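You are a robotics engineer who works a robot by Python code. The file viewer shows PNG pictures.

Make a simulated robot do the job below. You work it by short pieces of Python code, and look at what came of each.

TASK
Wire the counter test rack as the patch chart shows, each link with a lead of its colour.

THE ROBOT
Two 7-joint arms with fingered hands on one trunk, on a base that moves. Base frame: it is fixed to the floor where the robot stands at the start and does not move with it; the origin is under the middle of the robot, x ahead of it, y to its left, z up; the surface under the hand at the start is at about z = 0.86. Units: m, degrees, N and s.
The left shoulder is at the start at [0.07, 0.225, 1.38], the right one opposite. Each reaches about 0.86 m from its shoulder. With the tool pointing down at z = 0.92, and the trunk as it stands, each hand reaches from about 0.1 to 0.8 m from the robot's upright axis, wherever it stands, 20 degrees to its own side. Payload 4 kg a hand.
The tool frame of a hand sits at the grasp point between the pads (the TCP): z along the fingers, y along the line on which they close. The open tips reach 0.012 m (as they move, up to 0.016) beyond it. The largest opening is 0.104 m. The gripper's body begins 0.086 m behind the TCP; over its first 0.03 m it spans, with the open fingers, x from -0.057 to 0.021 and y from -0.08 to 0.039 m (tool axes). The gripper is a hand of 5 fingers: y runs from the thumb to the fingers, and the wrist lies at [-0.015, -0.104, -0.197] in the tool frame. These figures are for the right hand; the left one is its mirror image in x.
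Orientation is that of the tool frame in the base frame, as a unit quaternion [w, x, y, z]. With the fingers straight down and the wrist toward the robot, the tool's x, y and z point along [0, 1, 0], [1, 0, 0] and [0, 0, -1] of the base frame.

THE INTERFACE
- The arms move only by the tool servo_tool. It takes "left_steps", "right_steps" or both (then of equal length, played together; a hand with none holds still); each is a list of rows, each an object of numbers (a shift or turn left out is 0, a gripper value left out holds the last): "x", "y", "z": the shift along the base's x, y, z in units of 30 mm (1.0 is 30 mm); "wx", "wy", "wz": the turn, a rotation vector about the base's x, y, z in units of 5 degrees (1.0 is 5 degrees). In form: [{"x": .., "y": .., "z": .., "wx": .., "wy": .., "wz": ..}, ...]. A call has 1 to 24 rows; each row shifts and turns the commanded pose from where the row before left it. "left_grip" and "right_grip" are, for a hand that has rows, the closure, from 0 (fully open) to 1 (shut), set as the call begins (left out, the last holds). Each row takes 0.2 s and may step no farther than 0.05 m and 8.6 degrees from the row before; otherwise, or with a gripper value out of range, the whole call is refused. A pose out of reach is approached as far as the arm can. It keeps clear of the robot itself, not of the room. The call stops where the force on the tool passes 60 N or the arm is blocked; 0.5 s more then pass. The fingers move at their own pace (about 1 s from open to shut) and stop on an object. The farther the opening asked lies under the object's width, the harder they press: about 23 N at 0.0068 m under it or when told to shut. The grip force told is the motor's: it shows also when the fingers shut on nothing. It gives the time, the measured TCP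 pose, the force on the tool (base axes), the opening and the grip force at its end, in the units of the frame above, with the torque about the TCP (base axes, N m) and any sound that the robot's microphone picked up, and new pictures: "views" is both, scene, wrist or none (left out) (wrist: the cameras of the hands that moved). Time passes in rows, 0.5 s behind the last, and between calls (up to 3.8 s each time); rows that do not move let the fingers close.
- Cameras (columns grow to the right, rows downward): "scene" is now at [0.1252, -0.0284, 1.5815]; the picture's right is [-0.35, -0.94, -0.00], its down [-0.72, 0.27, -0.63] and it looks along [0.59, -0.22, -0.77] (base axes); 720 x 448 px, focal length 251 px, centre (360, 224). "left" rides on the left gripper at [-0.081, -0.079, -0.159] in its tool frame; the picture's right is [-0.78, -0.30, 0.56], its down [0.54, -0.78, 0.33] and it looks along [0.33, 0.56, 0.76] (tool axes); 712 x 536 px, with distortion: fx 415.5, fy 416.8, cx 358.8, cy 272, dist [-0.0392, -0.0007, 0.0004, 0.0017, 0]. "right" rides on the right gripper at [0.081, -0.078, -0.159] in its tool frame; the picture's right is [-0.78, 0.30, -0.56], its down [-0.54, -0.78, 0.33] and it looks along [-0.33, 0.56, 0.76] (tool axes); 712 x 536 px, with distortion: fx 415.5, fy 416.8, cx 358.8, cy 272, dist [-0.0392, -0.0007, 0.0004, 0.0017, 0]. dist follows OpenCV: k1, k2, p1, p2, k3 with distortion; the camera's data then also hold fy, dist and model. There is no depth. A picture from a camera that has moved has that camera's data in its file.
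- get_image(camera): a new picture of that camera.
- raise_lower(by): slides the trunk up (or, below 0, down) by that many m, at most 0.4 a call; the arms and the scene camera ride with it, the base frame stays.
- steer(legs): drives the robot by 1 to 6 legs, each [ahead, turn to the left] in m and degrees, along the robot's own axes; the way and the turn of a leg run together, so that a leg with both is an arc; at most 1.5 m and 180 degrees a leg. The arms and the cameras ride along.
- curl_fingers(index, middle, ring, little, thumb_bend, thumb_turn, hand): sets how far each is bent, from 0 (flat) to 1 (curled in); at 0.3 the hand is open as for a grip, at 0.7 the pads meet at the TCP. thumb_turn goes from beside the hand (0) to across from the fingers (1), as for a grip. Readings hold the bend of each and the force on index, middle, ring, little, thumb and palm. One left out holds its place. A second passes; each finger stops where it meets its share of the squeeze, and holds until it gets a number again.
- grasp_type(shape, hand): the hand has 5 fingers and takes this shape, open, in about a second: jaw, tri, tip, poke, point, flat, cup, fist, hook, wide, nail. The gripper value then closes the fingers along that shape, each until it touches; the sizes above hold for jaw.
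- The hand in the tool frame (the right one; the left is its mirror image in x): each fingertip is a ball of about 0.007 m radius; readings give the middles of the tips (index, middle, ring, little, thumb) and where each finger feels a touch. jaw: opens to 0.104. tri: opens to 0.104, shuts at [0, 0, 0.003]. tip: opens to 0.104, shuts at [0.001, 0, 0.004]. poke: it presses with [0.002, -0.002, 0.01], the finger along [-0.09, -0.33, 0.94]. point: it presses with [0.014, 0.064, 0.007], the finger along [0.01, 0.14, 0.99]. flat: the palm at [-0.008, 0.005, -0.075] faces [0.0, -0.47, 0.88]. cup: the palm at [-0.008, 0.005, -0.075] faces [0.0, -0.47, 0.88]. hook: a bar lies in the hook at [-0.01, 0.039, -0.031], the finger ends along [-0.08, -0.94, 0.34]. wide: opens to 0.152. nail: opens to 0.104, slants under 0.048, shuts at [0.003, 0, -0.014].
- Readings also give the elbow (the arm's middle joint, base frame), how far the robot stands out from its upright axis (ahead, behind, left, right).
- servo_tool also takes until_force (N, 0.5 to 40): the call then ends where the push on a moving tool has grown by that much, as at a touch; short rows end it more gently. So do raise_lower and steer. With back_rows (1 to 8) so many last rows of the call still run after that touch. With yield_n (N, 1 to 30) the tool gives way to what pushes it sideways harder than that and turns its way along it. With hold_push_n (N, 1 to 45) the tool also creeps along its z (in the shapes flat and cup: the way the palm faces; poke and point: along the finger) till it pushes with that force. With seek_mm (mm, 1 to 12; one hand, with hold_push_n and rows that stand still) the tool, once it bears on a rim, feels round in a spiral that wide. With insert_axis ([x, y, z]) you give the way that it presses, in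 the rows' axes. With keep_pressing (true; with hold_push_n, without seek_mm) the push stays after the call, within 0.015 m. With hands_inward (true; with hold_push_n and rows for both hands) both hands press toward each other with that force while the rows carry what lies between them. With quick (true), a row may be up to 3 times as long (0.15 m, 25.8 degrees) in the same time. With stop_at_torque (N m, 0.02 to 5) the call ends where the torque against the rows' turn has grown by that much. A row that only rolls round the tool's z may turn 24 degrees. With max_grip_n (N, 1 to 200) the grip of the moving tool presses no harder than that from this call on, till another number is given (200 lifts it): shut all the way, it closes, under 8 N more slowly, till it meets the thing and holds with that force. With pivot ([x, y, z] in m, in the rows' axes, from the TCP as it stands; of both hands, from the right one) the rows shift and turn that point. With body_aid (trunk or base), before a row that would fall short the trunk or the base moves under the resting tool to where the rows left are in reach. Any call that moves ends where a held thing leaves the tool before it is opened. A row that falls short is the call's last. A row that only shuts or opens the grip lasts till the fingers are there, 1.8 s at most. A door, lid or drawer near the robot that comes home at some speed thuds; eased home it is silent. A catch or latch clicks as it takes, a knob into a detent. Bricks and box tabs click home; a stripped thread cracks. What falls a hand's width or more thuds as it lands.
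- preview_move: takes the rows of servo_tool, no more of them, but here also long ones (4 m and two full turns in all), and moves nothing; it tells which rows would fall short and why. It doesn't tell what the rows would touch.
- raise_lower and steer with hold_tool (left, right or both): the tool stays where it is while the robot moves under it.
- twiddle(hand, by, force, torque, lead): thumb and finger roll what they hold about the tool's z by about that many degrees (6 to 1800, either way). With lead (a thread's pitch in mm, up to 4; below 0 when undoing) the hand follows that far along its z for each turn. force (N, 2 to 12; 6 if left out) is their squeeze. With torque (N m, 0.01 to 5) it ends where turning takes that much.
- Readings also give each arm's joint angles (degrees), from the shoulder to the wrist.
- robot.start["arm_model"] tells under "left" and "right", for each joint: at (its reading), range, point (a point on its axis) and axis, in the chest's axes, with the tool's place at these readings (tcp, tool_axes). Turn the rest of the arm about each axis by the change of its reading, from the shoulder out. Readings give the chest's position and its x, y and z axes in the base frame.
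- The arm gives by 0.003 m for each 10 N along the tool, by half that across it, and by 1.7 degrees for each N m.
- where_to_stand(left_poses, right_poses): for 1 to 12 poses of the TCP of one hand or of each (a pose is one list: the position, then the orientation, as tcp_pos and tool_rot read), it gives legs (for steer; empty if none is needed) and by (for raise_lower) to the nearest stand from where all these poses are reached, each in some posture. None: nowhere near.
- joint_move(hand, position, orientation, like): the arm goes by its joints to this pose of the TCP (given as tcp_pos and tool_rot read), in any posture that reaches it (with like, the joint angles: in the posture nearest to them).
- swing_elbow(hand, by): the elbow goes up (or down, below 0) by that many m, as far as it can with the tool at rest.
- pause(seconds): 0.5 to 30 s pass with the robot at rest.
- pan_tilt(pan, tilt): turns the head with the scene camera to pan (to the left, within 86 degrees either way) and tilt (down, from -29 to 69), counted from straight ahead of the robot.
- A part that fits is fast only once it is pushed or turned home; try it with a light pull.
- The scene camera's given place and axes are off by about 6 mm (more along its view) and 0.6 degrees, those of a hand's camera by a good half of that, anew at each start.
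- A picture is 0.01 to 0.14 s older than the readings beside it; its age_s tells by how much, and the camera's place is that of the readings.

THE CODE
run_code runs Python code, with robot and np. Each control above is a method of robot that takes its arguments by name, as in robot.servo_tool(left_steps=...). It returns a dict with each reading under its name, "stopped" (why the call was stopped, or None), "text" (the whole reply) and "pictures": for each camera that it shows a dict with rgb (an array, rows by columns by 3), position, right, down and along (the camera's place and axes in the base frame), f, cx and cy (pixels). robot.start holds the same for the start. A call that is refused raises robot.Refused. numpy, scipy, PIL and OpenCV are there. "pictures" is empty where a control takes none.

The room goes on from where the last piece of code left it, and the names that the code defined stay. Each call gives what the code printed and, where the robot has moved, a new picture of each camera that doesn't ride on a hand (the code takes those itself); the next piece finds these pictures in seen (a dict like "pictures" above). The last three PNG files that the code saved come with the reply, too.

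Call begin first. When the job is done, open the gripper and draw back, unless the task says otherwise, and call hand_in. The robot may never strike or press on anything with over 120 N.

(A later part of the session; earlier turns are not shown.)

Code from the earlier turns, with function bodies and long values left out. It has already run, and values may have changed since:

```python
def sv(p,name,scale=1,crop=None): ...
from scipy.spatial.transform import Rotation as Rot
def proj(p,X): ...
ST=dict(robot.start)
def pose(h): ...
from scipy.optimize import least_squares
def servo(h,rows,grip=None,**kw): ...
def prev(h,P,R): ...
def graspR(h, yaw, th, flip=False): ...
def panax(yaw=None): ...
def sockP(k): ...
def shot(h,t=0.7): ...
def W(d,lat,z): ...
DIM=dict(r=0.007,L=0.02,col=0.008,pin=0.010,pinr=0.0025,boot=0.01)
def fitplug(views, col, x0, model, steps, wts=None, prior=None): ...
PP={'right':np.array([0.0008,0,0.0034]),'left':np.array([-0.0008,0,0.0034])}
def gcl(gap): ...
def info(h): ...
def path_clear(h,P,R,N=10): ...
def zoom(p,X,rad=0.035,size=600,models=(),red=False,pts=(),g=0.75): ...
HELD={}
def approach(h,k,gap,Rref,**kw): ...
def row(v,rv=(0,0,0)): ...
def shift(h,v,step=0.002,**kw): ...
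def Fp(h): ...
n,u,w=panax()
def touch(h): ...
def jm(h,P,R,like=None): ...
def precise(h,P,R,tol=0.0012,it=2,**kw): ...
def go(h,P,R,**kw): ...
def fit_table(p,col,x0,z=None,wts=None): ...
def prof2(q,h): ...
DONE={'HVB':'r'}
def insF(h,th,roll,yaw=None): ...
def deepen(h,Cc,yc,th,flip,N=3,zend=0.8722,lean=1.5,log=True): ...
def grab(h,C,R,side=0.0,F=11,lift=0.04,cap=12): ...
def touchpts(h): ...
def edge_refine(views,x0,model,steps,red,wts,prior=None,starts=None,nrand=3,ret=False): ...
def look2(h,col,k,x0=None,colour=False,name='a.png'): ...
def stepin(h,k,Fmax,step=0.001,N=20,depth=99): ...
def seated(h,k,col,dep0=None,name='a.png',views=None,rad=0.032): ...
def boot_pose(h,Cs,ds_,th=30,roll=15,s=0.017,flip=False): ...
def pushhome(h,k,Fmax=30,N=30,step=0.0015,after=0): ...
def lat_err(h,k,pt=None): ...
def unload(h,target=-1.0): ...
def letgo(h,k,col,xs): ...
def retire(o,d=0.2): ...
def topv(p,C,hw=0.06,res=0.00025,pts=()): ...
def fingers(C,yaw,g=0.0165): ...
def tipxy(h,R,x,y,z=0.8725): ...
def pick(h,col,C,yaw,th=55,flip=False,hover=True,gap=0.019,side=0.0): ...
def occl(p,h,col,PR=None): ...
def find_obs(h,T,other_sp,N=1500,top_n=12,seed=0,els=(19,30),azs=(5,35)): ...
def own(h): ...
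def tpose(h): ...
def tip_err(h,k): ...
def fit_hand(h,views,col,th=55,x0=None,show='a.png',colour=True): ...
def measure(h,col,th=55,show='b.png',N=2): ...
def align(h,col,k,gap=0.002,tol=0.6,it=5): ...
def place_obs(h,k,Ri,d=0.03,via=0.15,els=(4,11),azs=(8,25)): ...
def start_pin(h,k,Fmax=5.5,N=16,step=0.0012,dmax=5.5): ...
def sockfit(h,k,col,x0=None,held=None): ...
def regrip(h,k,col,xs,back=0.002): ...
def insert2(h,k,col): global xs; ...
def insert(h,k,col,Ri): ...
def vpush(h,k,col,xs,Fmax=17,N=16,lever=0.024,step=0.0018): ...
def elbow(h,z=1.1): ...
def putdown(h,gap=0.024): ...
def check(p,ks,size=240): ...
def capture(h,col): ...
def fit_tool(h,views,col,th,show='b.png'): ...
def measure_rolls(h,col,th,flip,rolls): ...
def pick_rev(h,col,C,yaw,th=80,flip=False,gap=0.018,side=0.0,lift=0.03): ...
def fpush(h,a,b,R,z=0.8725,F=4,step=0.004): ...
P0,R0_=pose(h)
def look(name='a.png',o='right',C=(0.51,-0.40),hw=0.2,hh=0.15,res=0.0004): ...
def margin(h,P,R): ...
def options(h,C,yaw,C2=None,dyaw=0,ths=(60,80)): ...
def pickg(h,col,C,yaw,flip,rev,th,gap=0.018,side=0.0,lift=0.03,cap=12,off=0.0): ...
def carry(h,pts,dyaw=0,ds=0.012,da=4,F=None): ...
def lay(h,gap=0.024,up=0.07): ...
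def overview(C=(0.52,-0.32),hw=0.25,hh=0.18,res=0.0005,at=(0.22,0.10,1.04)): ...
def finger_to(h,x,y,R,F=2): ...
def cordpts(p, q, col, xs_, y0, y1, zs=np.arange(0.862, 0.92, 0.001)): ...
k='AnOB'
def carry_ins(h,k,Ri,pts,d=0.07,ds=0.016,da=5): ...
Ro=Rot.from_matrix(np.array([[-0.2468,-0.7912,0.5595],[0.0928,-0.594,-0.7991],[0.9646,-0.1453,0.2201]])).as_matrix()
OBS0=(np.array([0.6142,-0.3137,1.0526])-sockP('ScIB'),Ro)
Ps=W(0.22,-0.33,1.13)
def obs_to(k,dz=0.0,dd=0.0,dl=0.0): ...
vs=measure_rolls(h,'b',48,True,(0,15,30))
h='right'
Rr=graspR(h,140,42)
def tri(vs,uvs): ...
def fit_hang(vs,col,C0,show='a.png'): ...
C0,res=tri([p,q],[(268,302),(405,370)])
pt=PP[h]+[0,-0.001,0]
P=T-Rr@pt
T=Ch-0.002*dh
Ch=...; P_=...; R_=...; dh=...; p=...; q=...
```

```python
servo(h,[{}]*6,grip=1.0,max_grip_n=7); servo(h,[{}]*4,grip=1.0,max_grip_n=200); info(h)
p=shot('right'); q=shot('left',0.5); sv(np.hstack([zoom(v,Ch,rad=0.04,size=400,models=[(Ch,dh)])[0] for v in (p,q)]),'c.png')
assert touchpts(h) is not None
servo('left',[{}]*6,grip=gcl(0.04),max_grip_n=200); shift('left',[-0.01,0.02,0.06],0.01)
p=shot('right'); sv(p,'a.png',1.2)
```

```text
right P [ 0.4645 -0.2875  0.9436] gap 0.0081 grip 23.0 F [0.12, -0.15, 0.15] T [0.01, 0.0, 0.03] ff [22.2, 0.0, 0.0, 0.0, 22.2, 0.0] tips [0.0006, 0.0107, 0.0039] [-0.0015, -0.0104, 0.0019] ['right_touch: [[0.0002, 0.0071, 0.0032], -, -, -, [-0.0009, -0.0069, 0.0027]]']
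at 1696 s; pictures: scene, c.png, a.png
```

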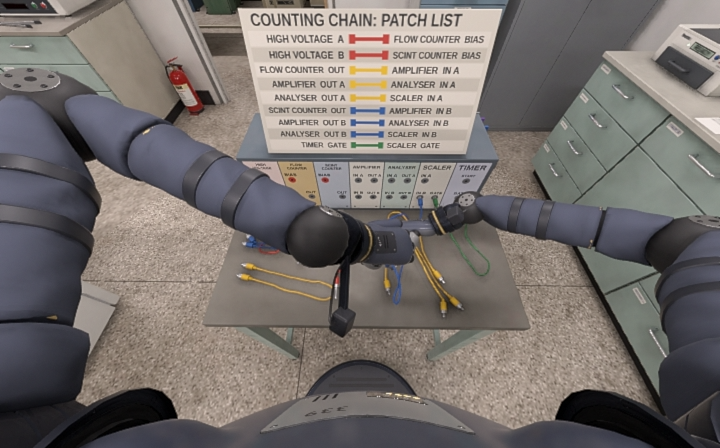

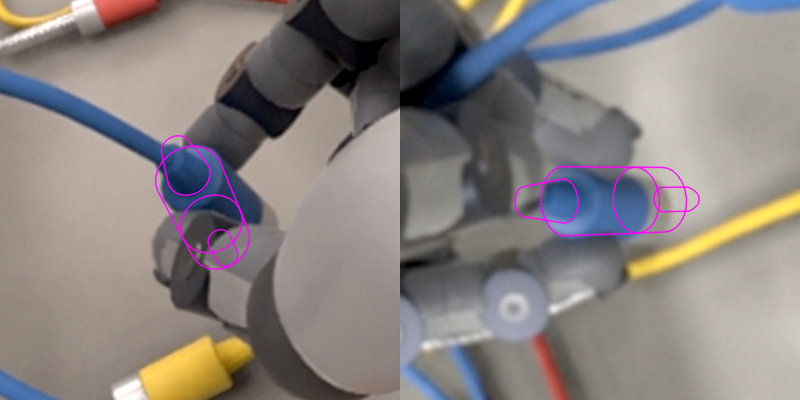

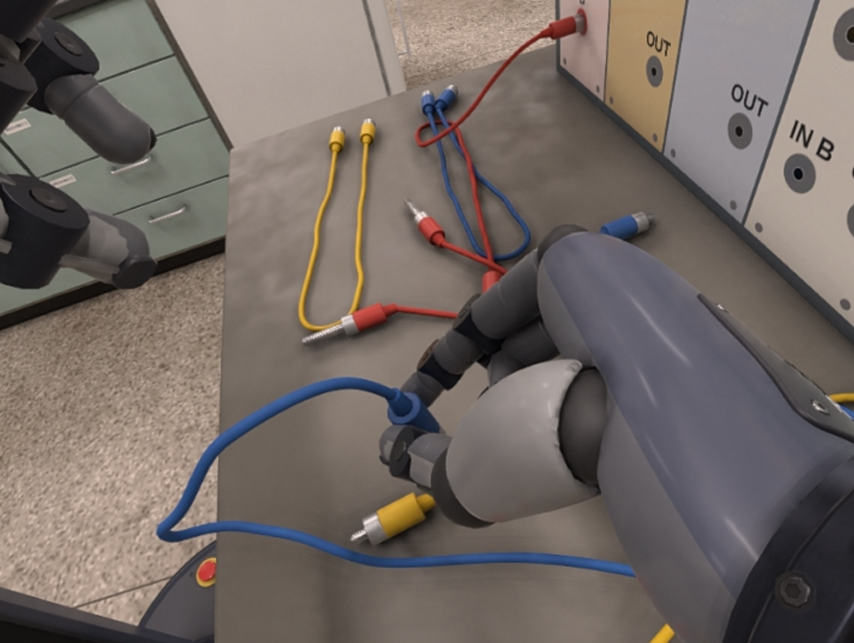

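```python
go('left',[0.50,-0.08,1.06],graspR('left',-10,70,True),quiet=True)
P,R=pose(h); c=P+R@PP[h]; Ri=insF(h,48,0)
go(h,np.array([0.49,-0.32,0.95])-Ri@PP[h],Ri,da=5,quiet=True); print(touch(h),ST['right_joint angles'])
go(h,W(0.09,0.044,0.95)-Ri@PP[h],Ri,ds=0.015,quiet=True)
print(prev('left',sockP(k)+OBS0[0]-0.12*u-0.04*n+[0,0,0.05],Ro)[:200],ST['left_joint angles'])
p=shot('right'); sv(p,'a.png',1.2)
```

```text
right at [ 0.4908 -0.317   0.9546] err 4.0mm 0.3deg F [0.5, -0.1, 0.8] q [63.2, 54.7, -105.0, 129.8, 2.5, -36.8, 10.5]
 [[0.0008, 0.0075, 0.0027], -, -, -, [0.0001, -0.0072, 0.0021]] [63.2, 54.7, -105.0, 129.8, 2.5, -36.8, 10.5]
every row is in reach
left fingertips at the last pose, as now bent (base frame): [[0.578, -0.161, 1.096], [0.571, -0.1, 1.098], [0.565, -0.09, 1.112], [0.56, -0.084, 1.122], [0.621, -0.127, 1.104]] [111.9, 63.8, -127.4, 132.5, 87.1, -29.2, -34.2]
at 1705 s; pictures: scene, a.png
```

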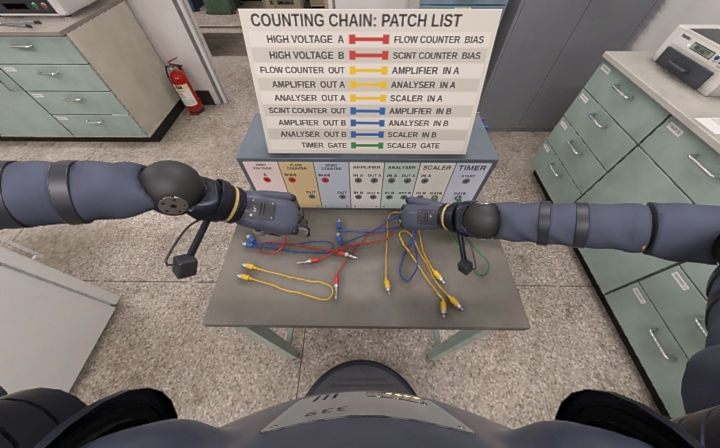

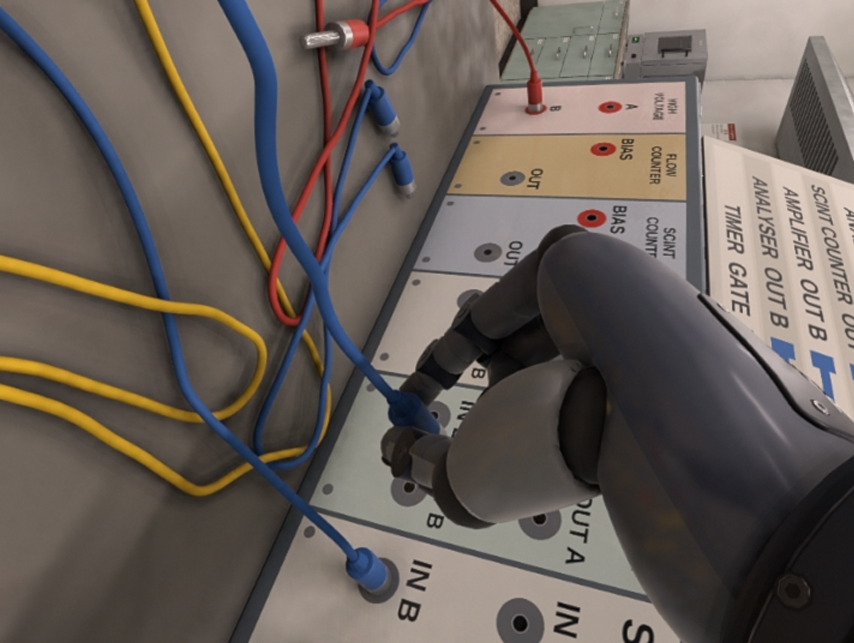

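```python
go('left',W(0.17,-0.25,1.10),Ro,quiet=True); print(ST['left_joint angles']); obs_to(k,dz=0.005); print(ST['left_joint angles'])
vs=[]; P0,R0_=pose(h); c=P0+R0_@PP[h]
for ro in (0,15,30):
    R=insF(h,48,ro); go(h,c-R@PP[h],R,da=5,quiet=True); v=capture(h,'b'); vs+=v if not vs else v[1:]
fit_tool(h,vs,'b',-58); print(touch(h))
```

```text
[4.3, 12.3, 18.4, 103.4, 109.1, -97.4, -172.6]
obs clear (np.float64(0.094), np.float64(0.173))
Traceback (most recent call last):
  File "code195", line 1, in <module>
    go('left',W(0.17,-0.25,1.10),Ro,quiet=True); print(ST['left_joint angles']); obs_to(k,dz=0.005); print(ST['left_joint angles'])
                                                                                 ~~~~~~^^^^^^^^^^^^
  File "code177", line 4, in obs_to
    print('obs clear',path_clear('left',Pv,OBS0[1])); go('left',Pv,OBS0[1],quiet=True); go('left',P,OBS0[1],quiet=True)
                                                      ~~^^^^^^^^^^^^^^^^^^^^^^^^^^^^^^
  File "code45", line 3, in go
    if 'every row is in reach' not in t: raise RuntimeError('NOT IN REACH '+t.split('\n')[0])
                                         ^^^^^^^^^^^^^^^^^^^^^^^^^^^^^^^^^^^^^^^^^^^^^^^^^^^^
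RuntimeError: NOT IN REACH left hand would fall short: row 8 (row 8: joint 7 at its end (1 is at the shoulder); short by 0.004 m and 0.0 degrees; another posture of the arm reaches the last pose; with body_aid the robot looks for a place from which the rows are in reach)
at 1712 s; pictures: scene
```

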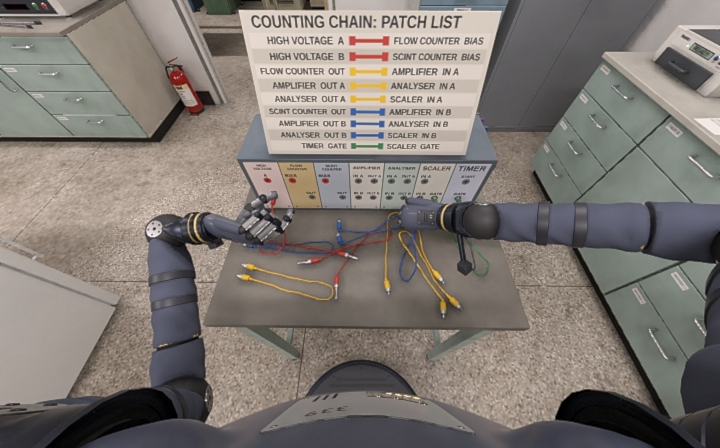

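```python
def obs_ready():
    if ST['left_joint angles'][5]<0 or np.degrees(np.linalg.norm(Rot.from_matrix(pose('left')[1]@Ro.T).as_rotvec()))>10:
        R=pose('left')[1]
        if 'every row' not in prev('left',Ps,R): R=Ro
        go('left',Ps,R,quiet=True); jm('left',Ps,Ro,like=[9,80,-40,106,3,68,-47])
def rolls3(h,col,th0,mk,rolls=(0,15,30)):
    vs=[]; P0,R0_=pose(h); c=P0+R0_@PP[h]
    for ro in rolls:
        R=mk(ro); go(h,c-R@PP[h],R,da=5,quiet=True); v=capture(h,col); vs+=v if not vs else v[1:]
    fit_tool(h,vs,col,th0); print(touch(h)); return vs
obs_ready(); obs_to(k,dz=0.005)
vs=rolls3(h,'b',-58,lambda ro:insF(h,48,ro))
```

```text
left jm None [0.5132 0.0238 1.1305] [8.4, 84.6, -40.0, 106.4, 3.2, 68.2, -47.7]
obs clear (np.float64(0.094), np.float64(0.174))
held: C [-1.  -0.3  3. ] e -1.3 theta -58.3 side 0.3 tip [-24.8  -0.2  17.7]
 [[0.0004, 0.0075, 0.003], -, -, -, [0.0016, -0.0079, 0.0023]]
at 1727 s; pictures: scene, b.png
```

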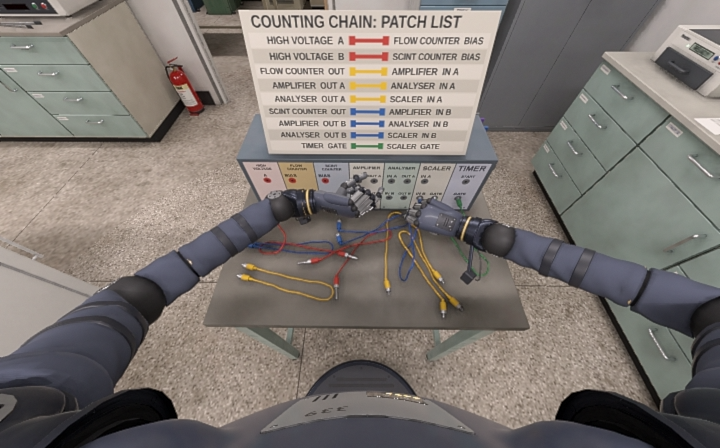

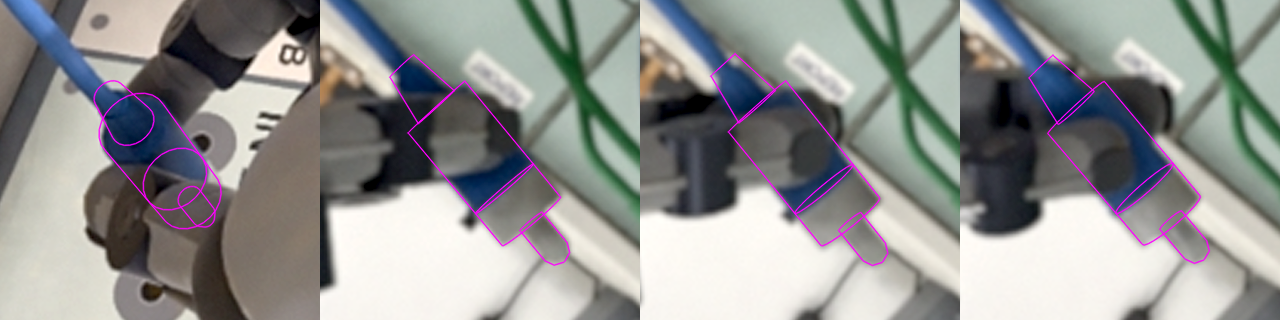

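```python
dtrue=HELD[h]['d'].copy(); t=np.radians(-54.5); HELD[h]['d']=np.array([np.sin(t),dtrue[1],np.cos(t)])
P,R=pose(h); c=P+R@PP[h]; go(h,c-Ri@PP[h],Ri,quiet=True)
approach(h,k,0.005,Ri,ds=0.01,quiet=True); print(align(h,'b',k))
ok=start_pin(h,k,3.5,12,0.0012,7); print(ST[h+'_finger forces'])
xs=[0.007,0,0,0,0]; P,R=tpose(h); hp=HELD[h]['C']-0.002*dtrue; xs,Cs,ds_,im=sockfit(h,k,'b',xs,hp); print(xs); sv(im,'c.png')
```

```text
aligned after 0 [-5.   0.  -0.1] [0.2 0. ]
0.13678845705468065
start: -4.8:-0.1 -3.7:-0.0 -2.5:0.1 -1.3:0.3 -0.1:0.1 0.7:1.0 2.1:1.8 2.8:2.8 3.5:3.8 [-0.8  0.2]  [[0.0015, 0.0071, 0.0022], -, -, -, [0.0018, -0.0074, 0.0011]]
[22.3, 0.0, 0.0, 0.0, 21.4, 0.0]
[0.0071 1.5777 3.5143 0.     0.    ]
at 1741 s; pictures: scene, a.png, c.png
```

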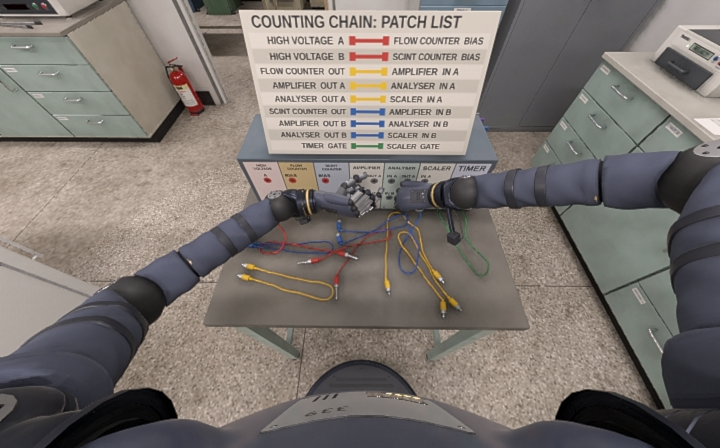

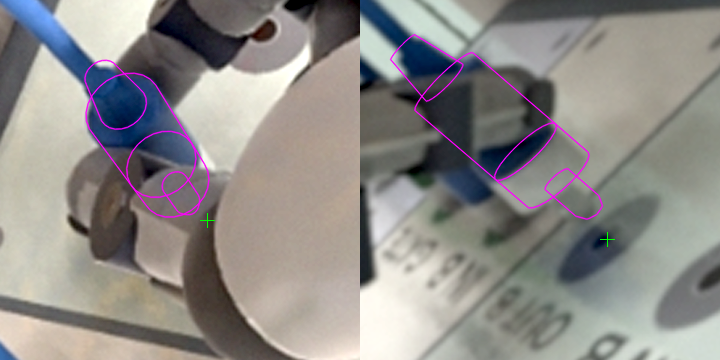

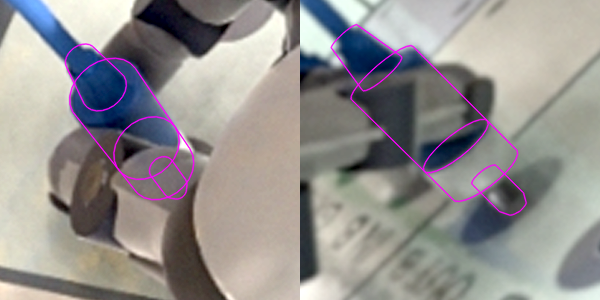

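```python
def repitch(h,hp,dth,up=0.0,steps=4):
    P,R=pose(h); c=P+R@hp
    ax=np.cross(R[:,2],panax()[0]); ax/=np.linalg.norm(ax)   # turns tool z toward n
    R2=Rot.from_rotvec(ax*np.radians(dth)).as_matrix()@R; P2=c+[0,0,up]-R2@hp
    servo(h,[row((P2-P)/steps,ax*dth/steps)]*steps+[{}]*3)
servo(h,[{}]*2,grip=1.0,max_grip_n=12); repitch(h,hp,7,0.0015); print(Fp(h),touch(h))
servo(h,[{}]*3,grip=1.0,max_grip_n=200); HELD[h]['hp']=hp
xs,Cs,ds_,im=sockfit(h,k,'b',xs,hp); print(xs,Fp(h)); sv(im,'c.png')
```

```text
[-3.6 -1.  -1.7]  [[0.0011, 0.005, 0.0028], -, -, -, [0.0007, -0.0089, 0.0024]]
[ 0.0059 -0.295   0.8453  0.      0.0001] [-3.5 -0.4 -1.4]
at 1744 s; pictures: scene, c.png
```

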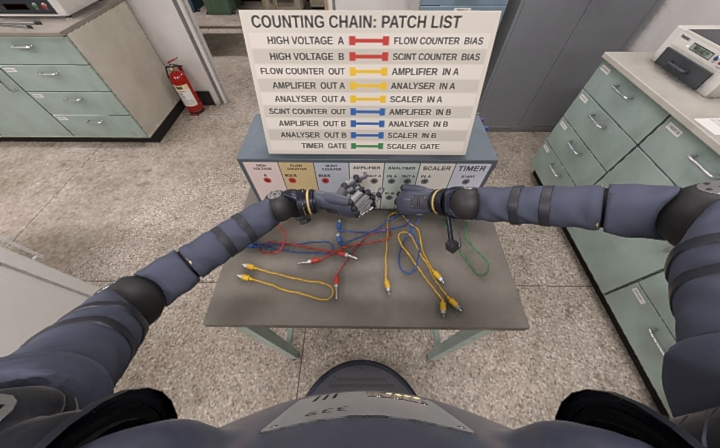

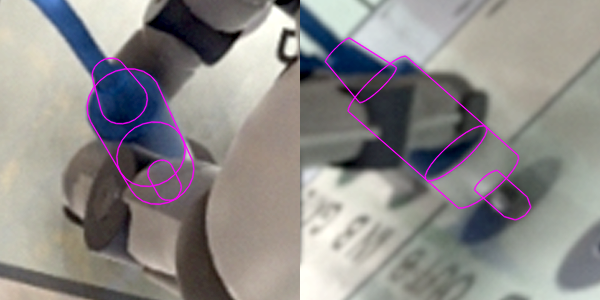

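```python
snap,xs=vpush(h,k,'b',xs,N=18); print(snap,ST[h+'_finger forces'])
if snap:
    xs=letgo(h,k,'b',xs); DONE[k]='b'
```

```text
push: 5.7(-0.4,0.8)3.5N 6.2(-0.3,-0.0)5.4N 8.2(0.3,0.2)7.1N 9.0(0.0,0.5)9.1N 8.9(0.1,0.5)11.1N heard: snap 6.6(1.9,2.6)9.8N 0.2(-0.3,-0.3)10.3N 4.6(-0.9,-1.7)11.9N 6.7(-0.6,-1.4)14.1N
True [24.0, 0.0, 0.1, 0.0, 24.5, 0.0]
AnOB final gap 0.7 right 0.8 up -1.8
at 1762 s; pictures: scene, b.png
```

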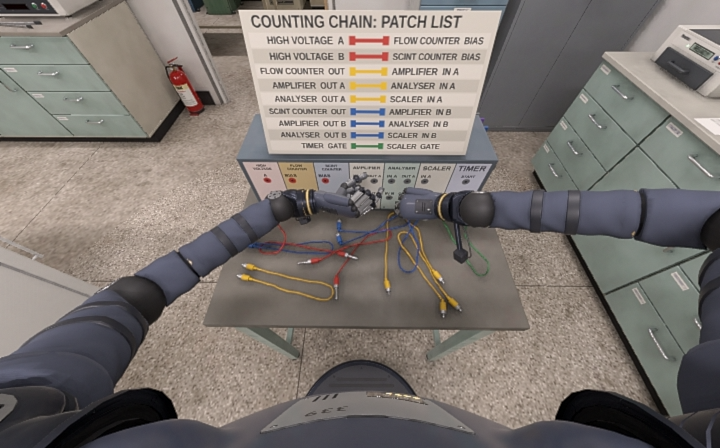

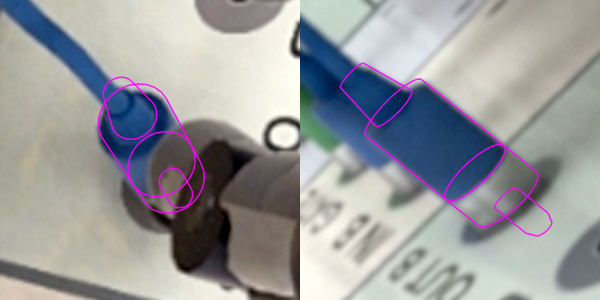

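```python
def withdraw():
    retire('left',0.2); P,R=pose('right'); go('right',P-0.04*n+[0,0,0.06],R,quiet=True)
withdraw()
p=overview(at=(0.19,0.0,1.05),C=(0.55,-0.22),hw=0.24,hh=0.15); sv(p,'b.png',1.2)
```

```text
at 1767 s; pictures: scene, a.png, b.png
```

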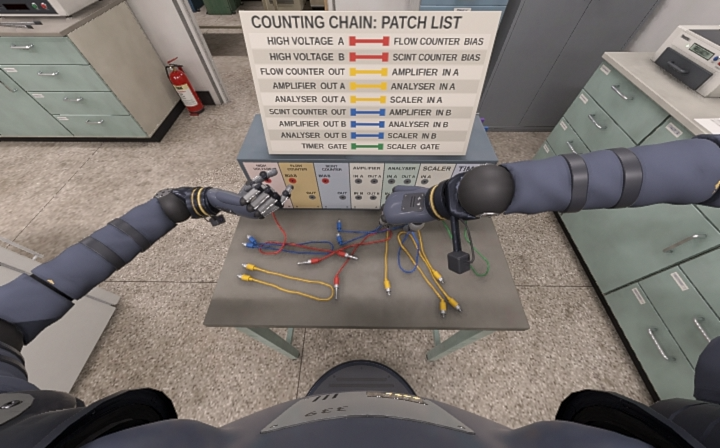

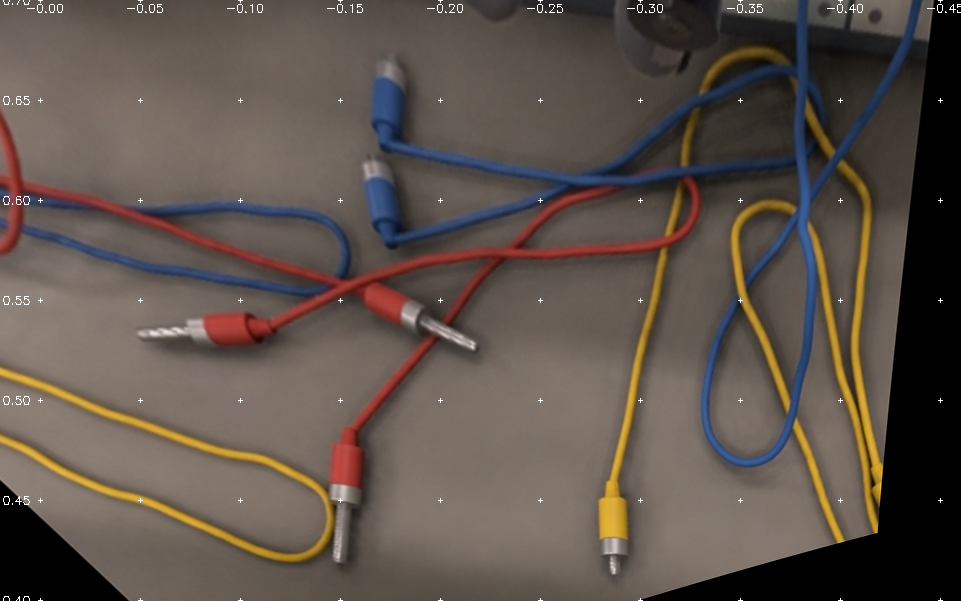

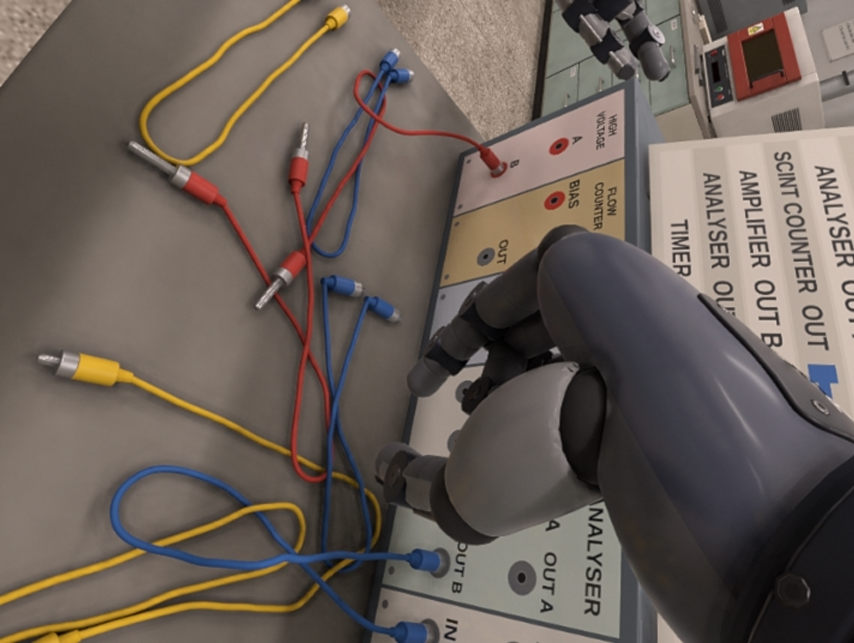

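```python
C,yaw,_=fit_table(p,'b',[0.647,-0.174,0]); print(C,yaw)
k='AnIB'; Ri=insF(h,48,0)
print(path_clear('left',Ps,Ro)); go('left',Ps,Ro,quiet=True)
pickg(h,'b',C,yaw,True,0,50,gap=0.018,off=0.0,lift=0.035)
carry_ins(h,k,Ri,[[0.57,-0.20,0.93],[0.52,-0.26,0.945],[0.54,-0.31,0.945]],d=0.085)
p=shot(h); sv(p,'a.png',1.2)
```

```text
[ 0.6426 -0.1749  0.8668] -3.557045801590445
(np.float64(0.096), np.float64(0.187))
clear (np.float64(0.047), np.float64(0.185))
plug [ 0.6411 -0.1737  0.8668] -4.5218964232681085
STOP: stopped in row 7 (right hand): the force on the tool changed by as much as was asked; the commanded pose now lies on the row's line, as far along as the tool got
down: off [-0.3  0.1  1.7] [0.09, 0.31, 0.74]  [-, -, -, -, [0.0037, -0.02, 0.0118]]
press [0.95, -0.95, 10.93] [ 0.6393 -0.1726  0.8702]  [[0.0031, 0.0175, 0.012], -, -, -, [0.0031, -0.0193, 0.0116]]
closed 0.0048 5.3  [[0.0019, 0.0128, 0.0101], -, -, -, [0.0011, -0.0066, 0.0039]]
right P [ 0.6397 -0.1731  0.8994] gap 0.0064 grip 6.0 F [-0.07, 0.06, 0.36] T [0.0, -0.03, -0.03] ff [6.1, 0.0, 0.0, 0.0, 5.9, 0.1] tips [0.0005, 0.012, 0.0048] [-0.0005, -0.0124, 0.003] ['right_touch: [[0.0014, 0.0078, 0.0053], -, -, -, [0.0006, -0.0071, 0.0032]]']
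right at [ 0.5668 -0.2036  0.934 ] err 4.2mm 0.2deg F [-0.6, 0.1, 0.0] q [67.9, 28.5, -106.2, 108.4, 11.4, -37.5, 13.0]
carried [ 0.601 -0.322  0.936] [-0.4, 0.2, -0.4]  [[0.0012, 0.0069, 0.0049], -, -, -, [0.0014, -0.0071, 0.0038]] [73.6, 43.3, -110.8, 107.2, 10.0, -22.9, 12.9]
at 1794 s; pictures: scene, b.png, a.png
```

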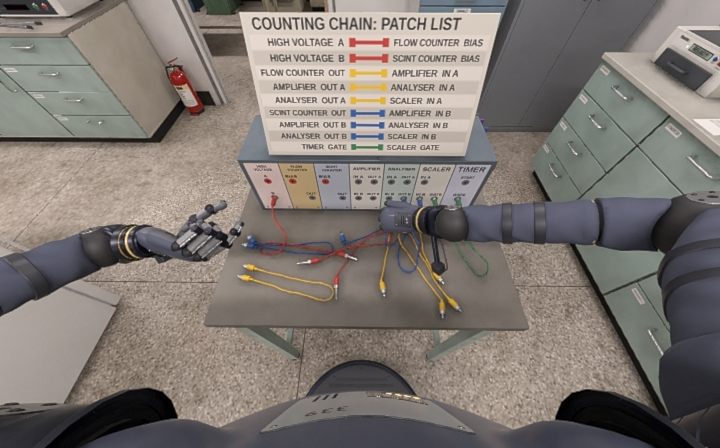

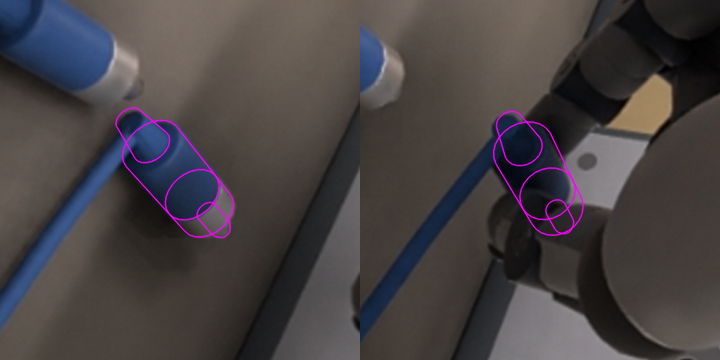

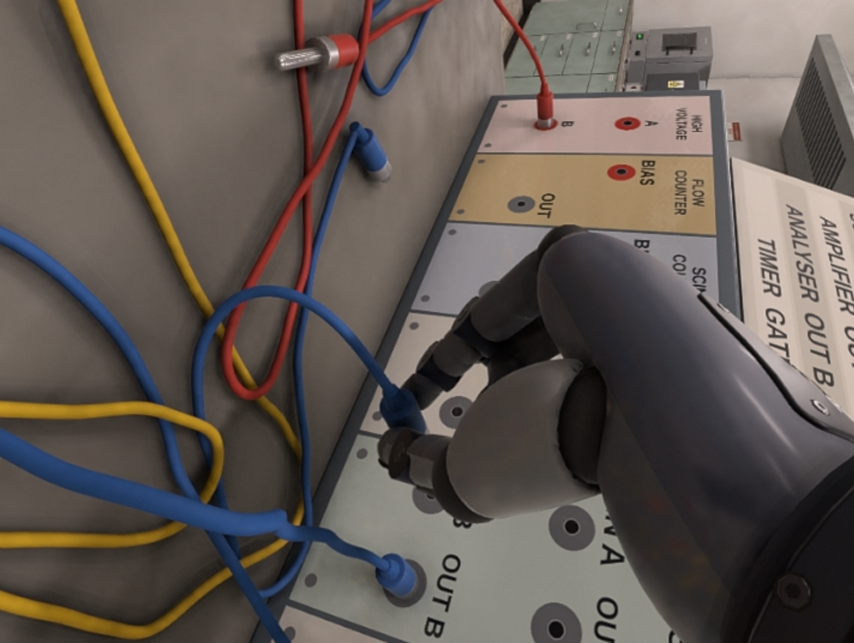

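```python
def insert2(h,k,col,Fs=5.5):
    global xs
    red=col=='r'
    if not start_pin(h,k,Fs,34 if red else 20,0.002 if red else 0.0012,18 if red else 9): raise RuntimeError('lost')
    xs=[(0.030 if red else 0.010)-tip_err(h,k)[0][0]/1000+0.0008,0,0,0,0]
    if xs[0]>(0.022 if red else 0.0082) or (not red and Fp(h)[0]>-Fs+0.5): raise RuntimeError('pin not in')
    xs[0]=max(xs[0],0.005)
    xs=regrip(h,k,col,xs); snap,xs=vpush(h,k,col,xs,N=24 if red else 18)
    if not snap: raise RuntimeError('no snap')
    xs=letgo(h,k,col,xs); DONE[k]=col
def meas_flip(h,k,col,Ri,th=48,dz=0.005):
    obs_ready(); obs_to(k,dz=dz); shift(h,[0,0,0.015],0.008)
    vs=rolls3(h,col,-50,lambda ro:insF(h,th,ro)); P,R=pose(h); c=P+R@PP[h]; go(h,c-Ri@PP[h],Ri,quiet=True); return vs
vs=meas_flip(h,k,'b',Ri)
```

```text
obs clear (np.float64(0.094), np.float64(0.178))
left at [ 0.6267 -0.2272  1.0577] err 4.7mm 0.2deg F [0.1, 0.5, 0.0] q [34.9, 35.7, -53.9, 83.9, -28.7, 49.4, -28.1]
held: C [ 3.  -0.2  4.1] e 2.0 theta -48.7 side 0.4 tip [-18.    0.   22.6]
 [[0.0026, 0.007, 0.0047], -, -, -, [0.0008, -0.007, 0.0045]]
at 1805 s; pictures: scene, b.png
```

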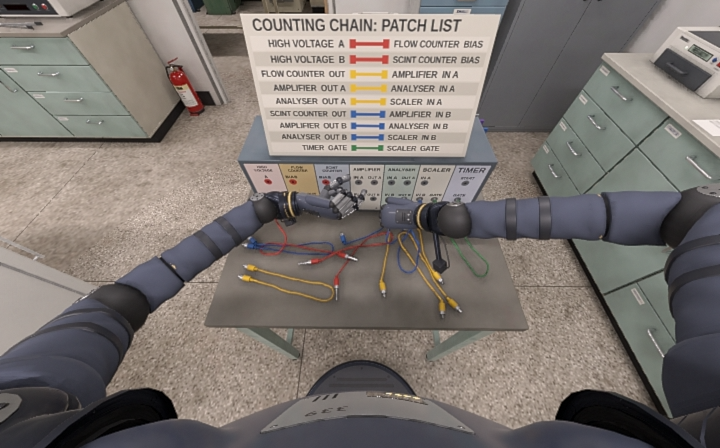

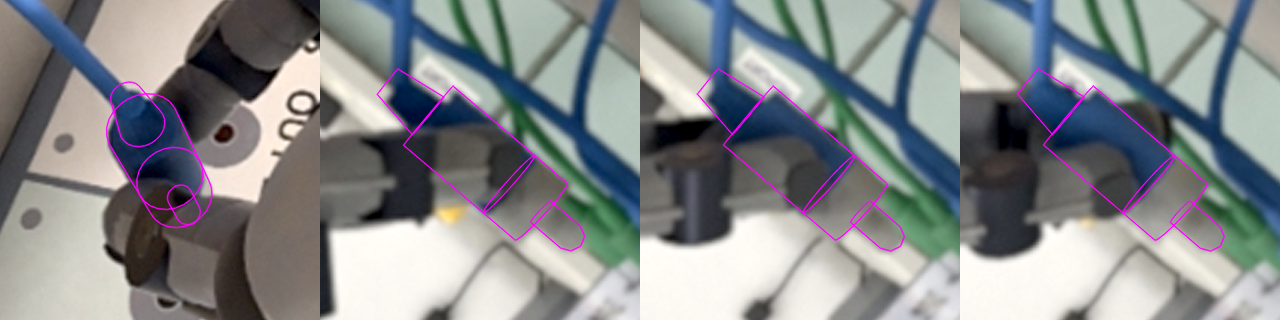

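```python
insert(h,k,'b',Ri)
```

```text
aligned after 2 [-1.9  0.3  0.3] [-0.2 -0.5]
start: -1.0:0.1 0.7:1.0 1.6:2.6 2.1:3.3 2.4:3.7 3.7:4.9 5.3:5.1 5.3:6.2 [0.  0.4]  [[0.0019, 0.0057, 0.0045], -, -, -, [0.0012, -0.0075, 0.0034]]
free: gap 5.7 right 2.0 up 0.7
regripped [0.6 1.3 0.1] 23.1  [[0.0021, 0.0079, 0.0033], -, -, -, [0.0007, -0.0065, 0.003]]
push: 6.1(4.4,1.2)-0.6N 5.8(2.7,-0.8)0.5N 6.1(2.2,-0.3)1.9N 8.8(0.5,-1.0)4.6N 5.7(2.5,1.2)6.2N 9.3(0.8,-1.2)6.8N 10.3(2.5,-1.5)8.7N 7.8(1.7,1.0)9.8N 7.4(0.1,0.1)10.9N heard: snap 3.9(-0.9,0.1)8.9N 4.4(-0.1,0.3)10.8N 3.8(0.5,-0.4)12.2N 0.4(0.9,0.6)15.1N
AnIB final gap 0.9 right -2.0 up 0.4
at 1856 s; pictures: scene, a.png, c.png, b.png
```

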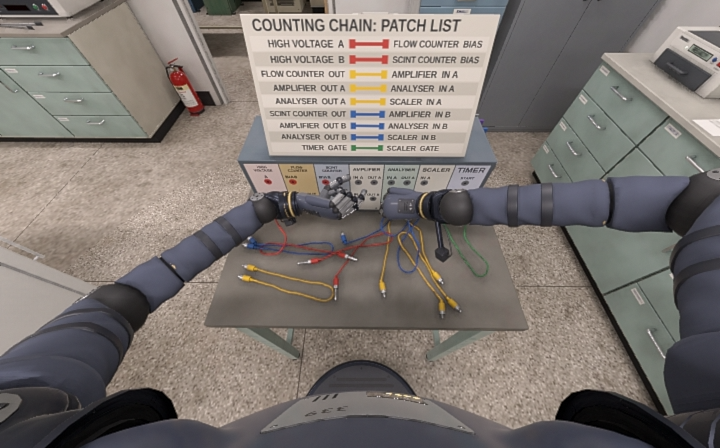

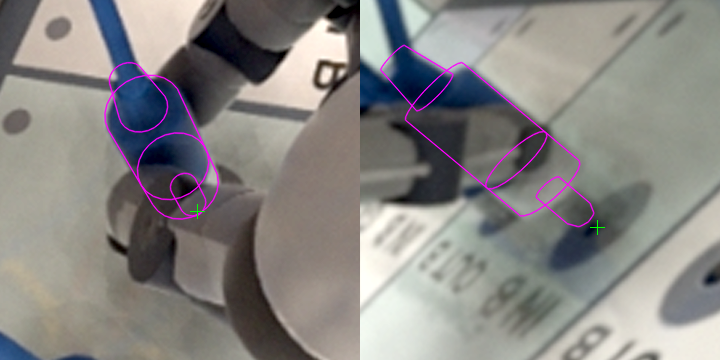

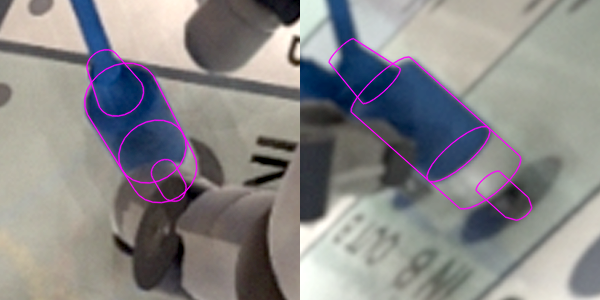

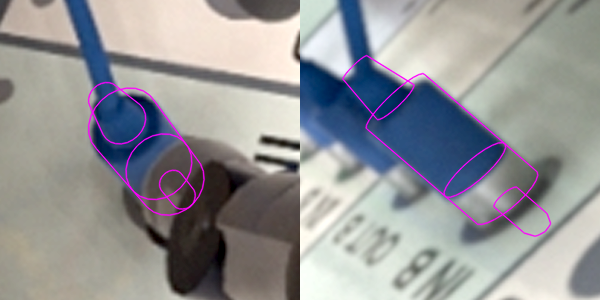

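```python
withdraw(); go('left',Ps,Ro,quiet=True)
p=overview(at=(0.19,-0.01,1.05),C=(0.55,-0.22),hw=0.24,hh=0.15); sv(p,'b.png',1.2)
```

```text
at 1863 s; pictures: scene, a.png, b.png
```

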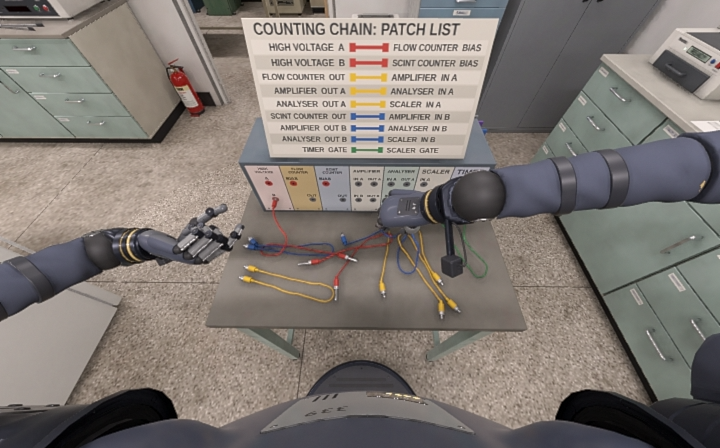

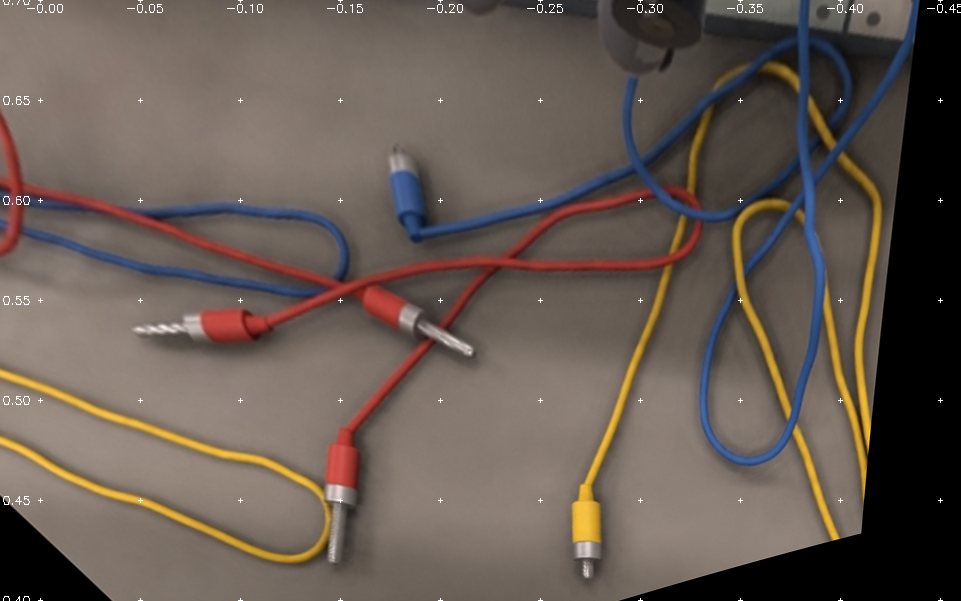

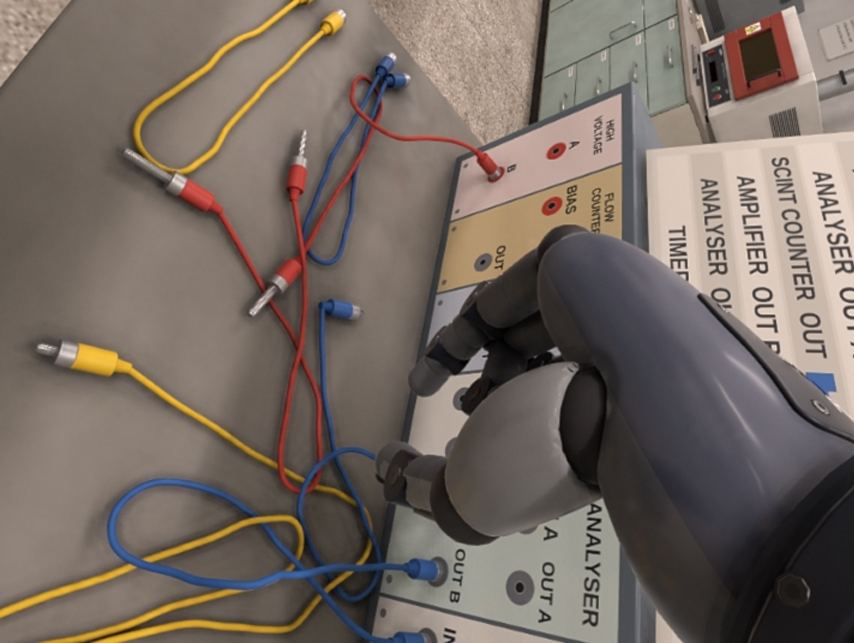

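```python
C,yaw,_=fit_table(p,'b',[0.602,-0.183,12]); print(C,yaw)
k='AmOB'
pickg(h,'b',C,yaw,True,0,50,gap=0.018,off=0.0,lift=0.035)
carry_ins(h,k,Ri,[[0.55,-0.20,0.93],[0.52,-0.24,0.945],[0.55,-0.265,0.945]],d=0.085)
p=shot(h); sv(p,'a.png',1.0)
vs=meas_flip(h,k,'b',Ri)
```

```text
[ 0.5941 -0.1858  0.8668] 15.84148853617351
clear (np.float64(0.05), np.float64(0.197))
plug [ 0.599  -0.1836  0.8668] 11.290136988778688
STOP: stopped in row 7 (right hand): the force on the tool changed by as much as was asked; the commanded pose now lies on the row's line, as far along as the tool got
down: off [ 0.4 -0.7  2. ] [-0.16, 0.18, 0.59] None
press [-1.09, -2.41, 12.33] [ 0.5977 -0.1832  0.8718]  [[0.0027, 0.0173, 0.0135], -, -, -, -]
closed 0.0079 4.7  [[0.0022, 0.012, 0.0114], -, -, -, [0.0011, -0.0071, 0.0039]]
right P [ 0.5975 -0.1834  0.8996] gap 0.0072 grip 6.0 F [-0.13, 0.03, -0.1] T [0.01, -0.03, -0.01] ff [5.3, 0.1, 0.0, 0.0, 5.4, 0.0] tips [0.0008, 0.0106, 0.0042] [-0.0001, -0.0147, 0.0023] ['right_touch: [[0.0014, 0.0052, 0.0048], -, -, -, [0.0014, -0.0076, 0.0048]]']
carried [ 0.607 -0.273  0.936] [0.9, -0.3, 0.0]  [[0.0019, 0.0061, 0.0047], -, -, -, [0.001, -0.0077, 0.0037]] [65.1, 37.2, -101.1, 104.4, 14.7, -28.3, 4.4]
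obs clear (np.float64(0.094), np.float64(0.178))
held: C [ 5.3 -0.7  3.8] e 3.3 theta -49.4 side 1.6 tip [-16.    0.1  22. ]
 [[0.0011, 0.0047, 0.0049], -, -, -, [0.0027, -0.008, 0.0041]]
at 1898 s; pictures: scene, a.png, b.png
```

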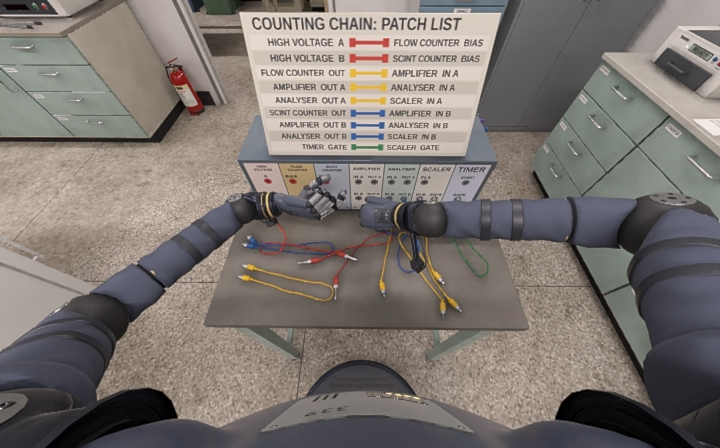

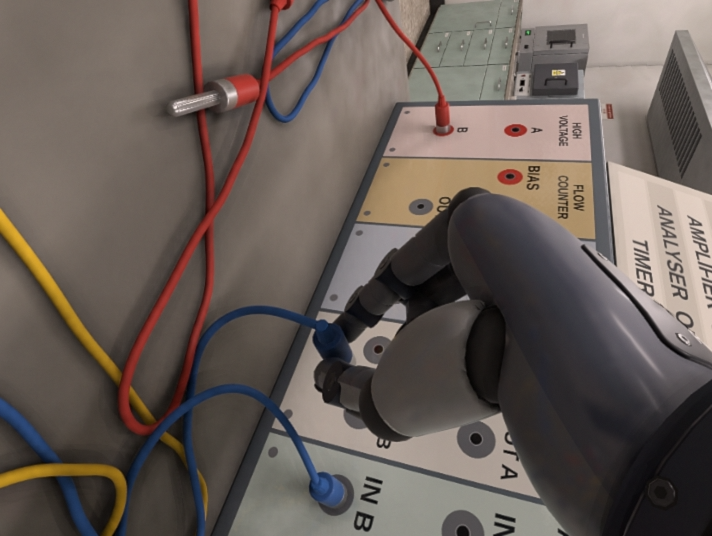

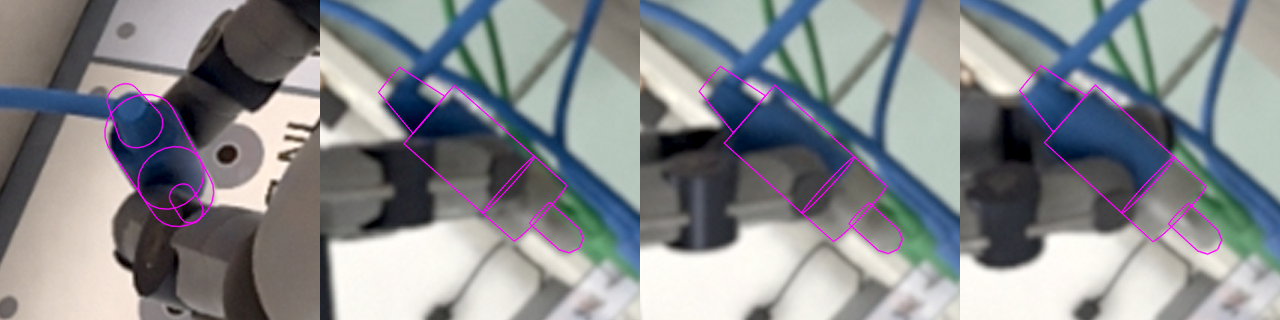

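```python
shift(h,[0,0,0.022],0.008); vs=rolls3(h,'b',-49,lambda ro:insF(h,48,ro),(10,30)); P,R=pose(h); c=P+R@PP[h]; go(h,c-Ri@PP[h]-[0,0,0.02],Ri,quiet=True)
```

```text
held: C [ 4.4 -1.9  2.7] e 1.8 theta -49.7 side -0.3 tip [-16.9  -2.1  20.8]
 [[0.0012, 0.0048, 0.0051], -, -, -, [0.0008, -0.0076, 0.0042]]
right at [ 0.609  -0.2764  0.9537] err 4.1mm 0.3deg F [0.0, 0.1, -0.1] q [70.8, 37.9, -104.2, 107.5, 16.9, -30.0, 6.4]
at 1904 s; pictures: scene, b.png
```

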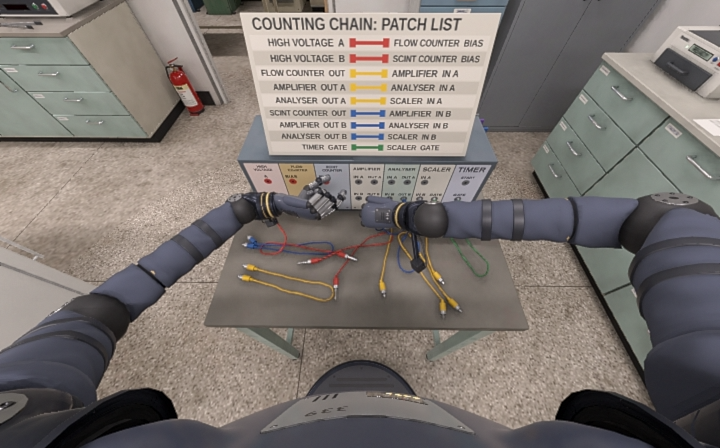

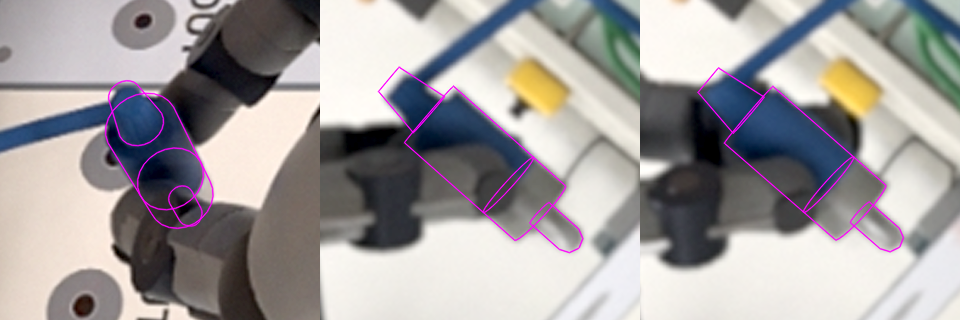

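```python
def meas_flip(h,k,col,Ri,th=48,dz=0.005,up=0.037,rolls=(5,18,30)):
    obs_ready(); obs_to(k,dz=dz); shift(h,[0,0,up],0.012)
    vs=rolls3(h,col,-50,lambda ro:insF(h,th,ro),rolls); P,R=pose(h); c=P+R@PP[h]; go(h,c-Ri@PP[h]-[0,0,up-0.01],Ri,quiet=True); return vs
insert(h,k,'b',Ri)
```

```text
aligned after 1 [-2.1 -0.2 -0.1] [-0.4  0. ]
start: -1.2:0.3 -0.0:-0.2 1.3:0.7 2.4:1.9 2.4:3.2 2.8:3.8 3.9:4.9 4.0:5.6 [-0.2 -0.4]  [[0.0024, 0.006, 0.0042], -, -, -, [0.0019, -0.0068, 0.0045]]
free: gap 6.5 right 2.4 up 4.9
regripped [1.  0.9 0. ] 23.0  [[0.0011, 0.0074, 0.0028], -, -, -, [0.0004, -0.0067, 0.0036]]
push: 6.5(3.5,4.1)-1.0N 7.0(5.1,1.4)-0.0N 6.7(1.7,-0.3)0.6N 9.8(-1.1,-0.6)2.0N 6.5(-1.0,0.2)4.4N 6.5(0.7,0.1)6.1N 9.8(0.5,2.4)6.6N 11.9(-1.6,0.4)9.3N 8.9(0.3,-1.6)10.6N heard: snap 5.4(2.7,-1.2)9.2N 3.7(0.6,0.9)9.7N 3.2(0.1,-0.7)11.7N 1.4(0.9,-0.0)14.7N
AmOB final gap 0.7 right -1.9 up 0.0
at 1952 s; pictures: scene, a.png, c.png, b.png
```

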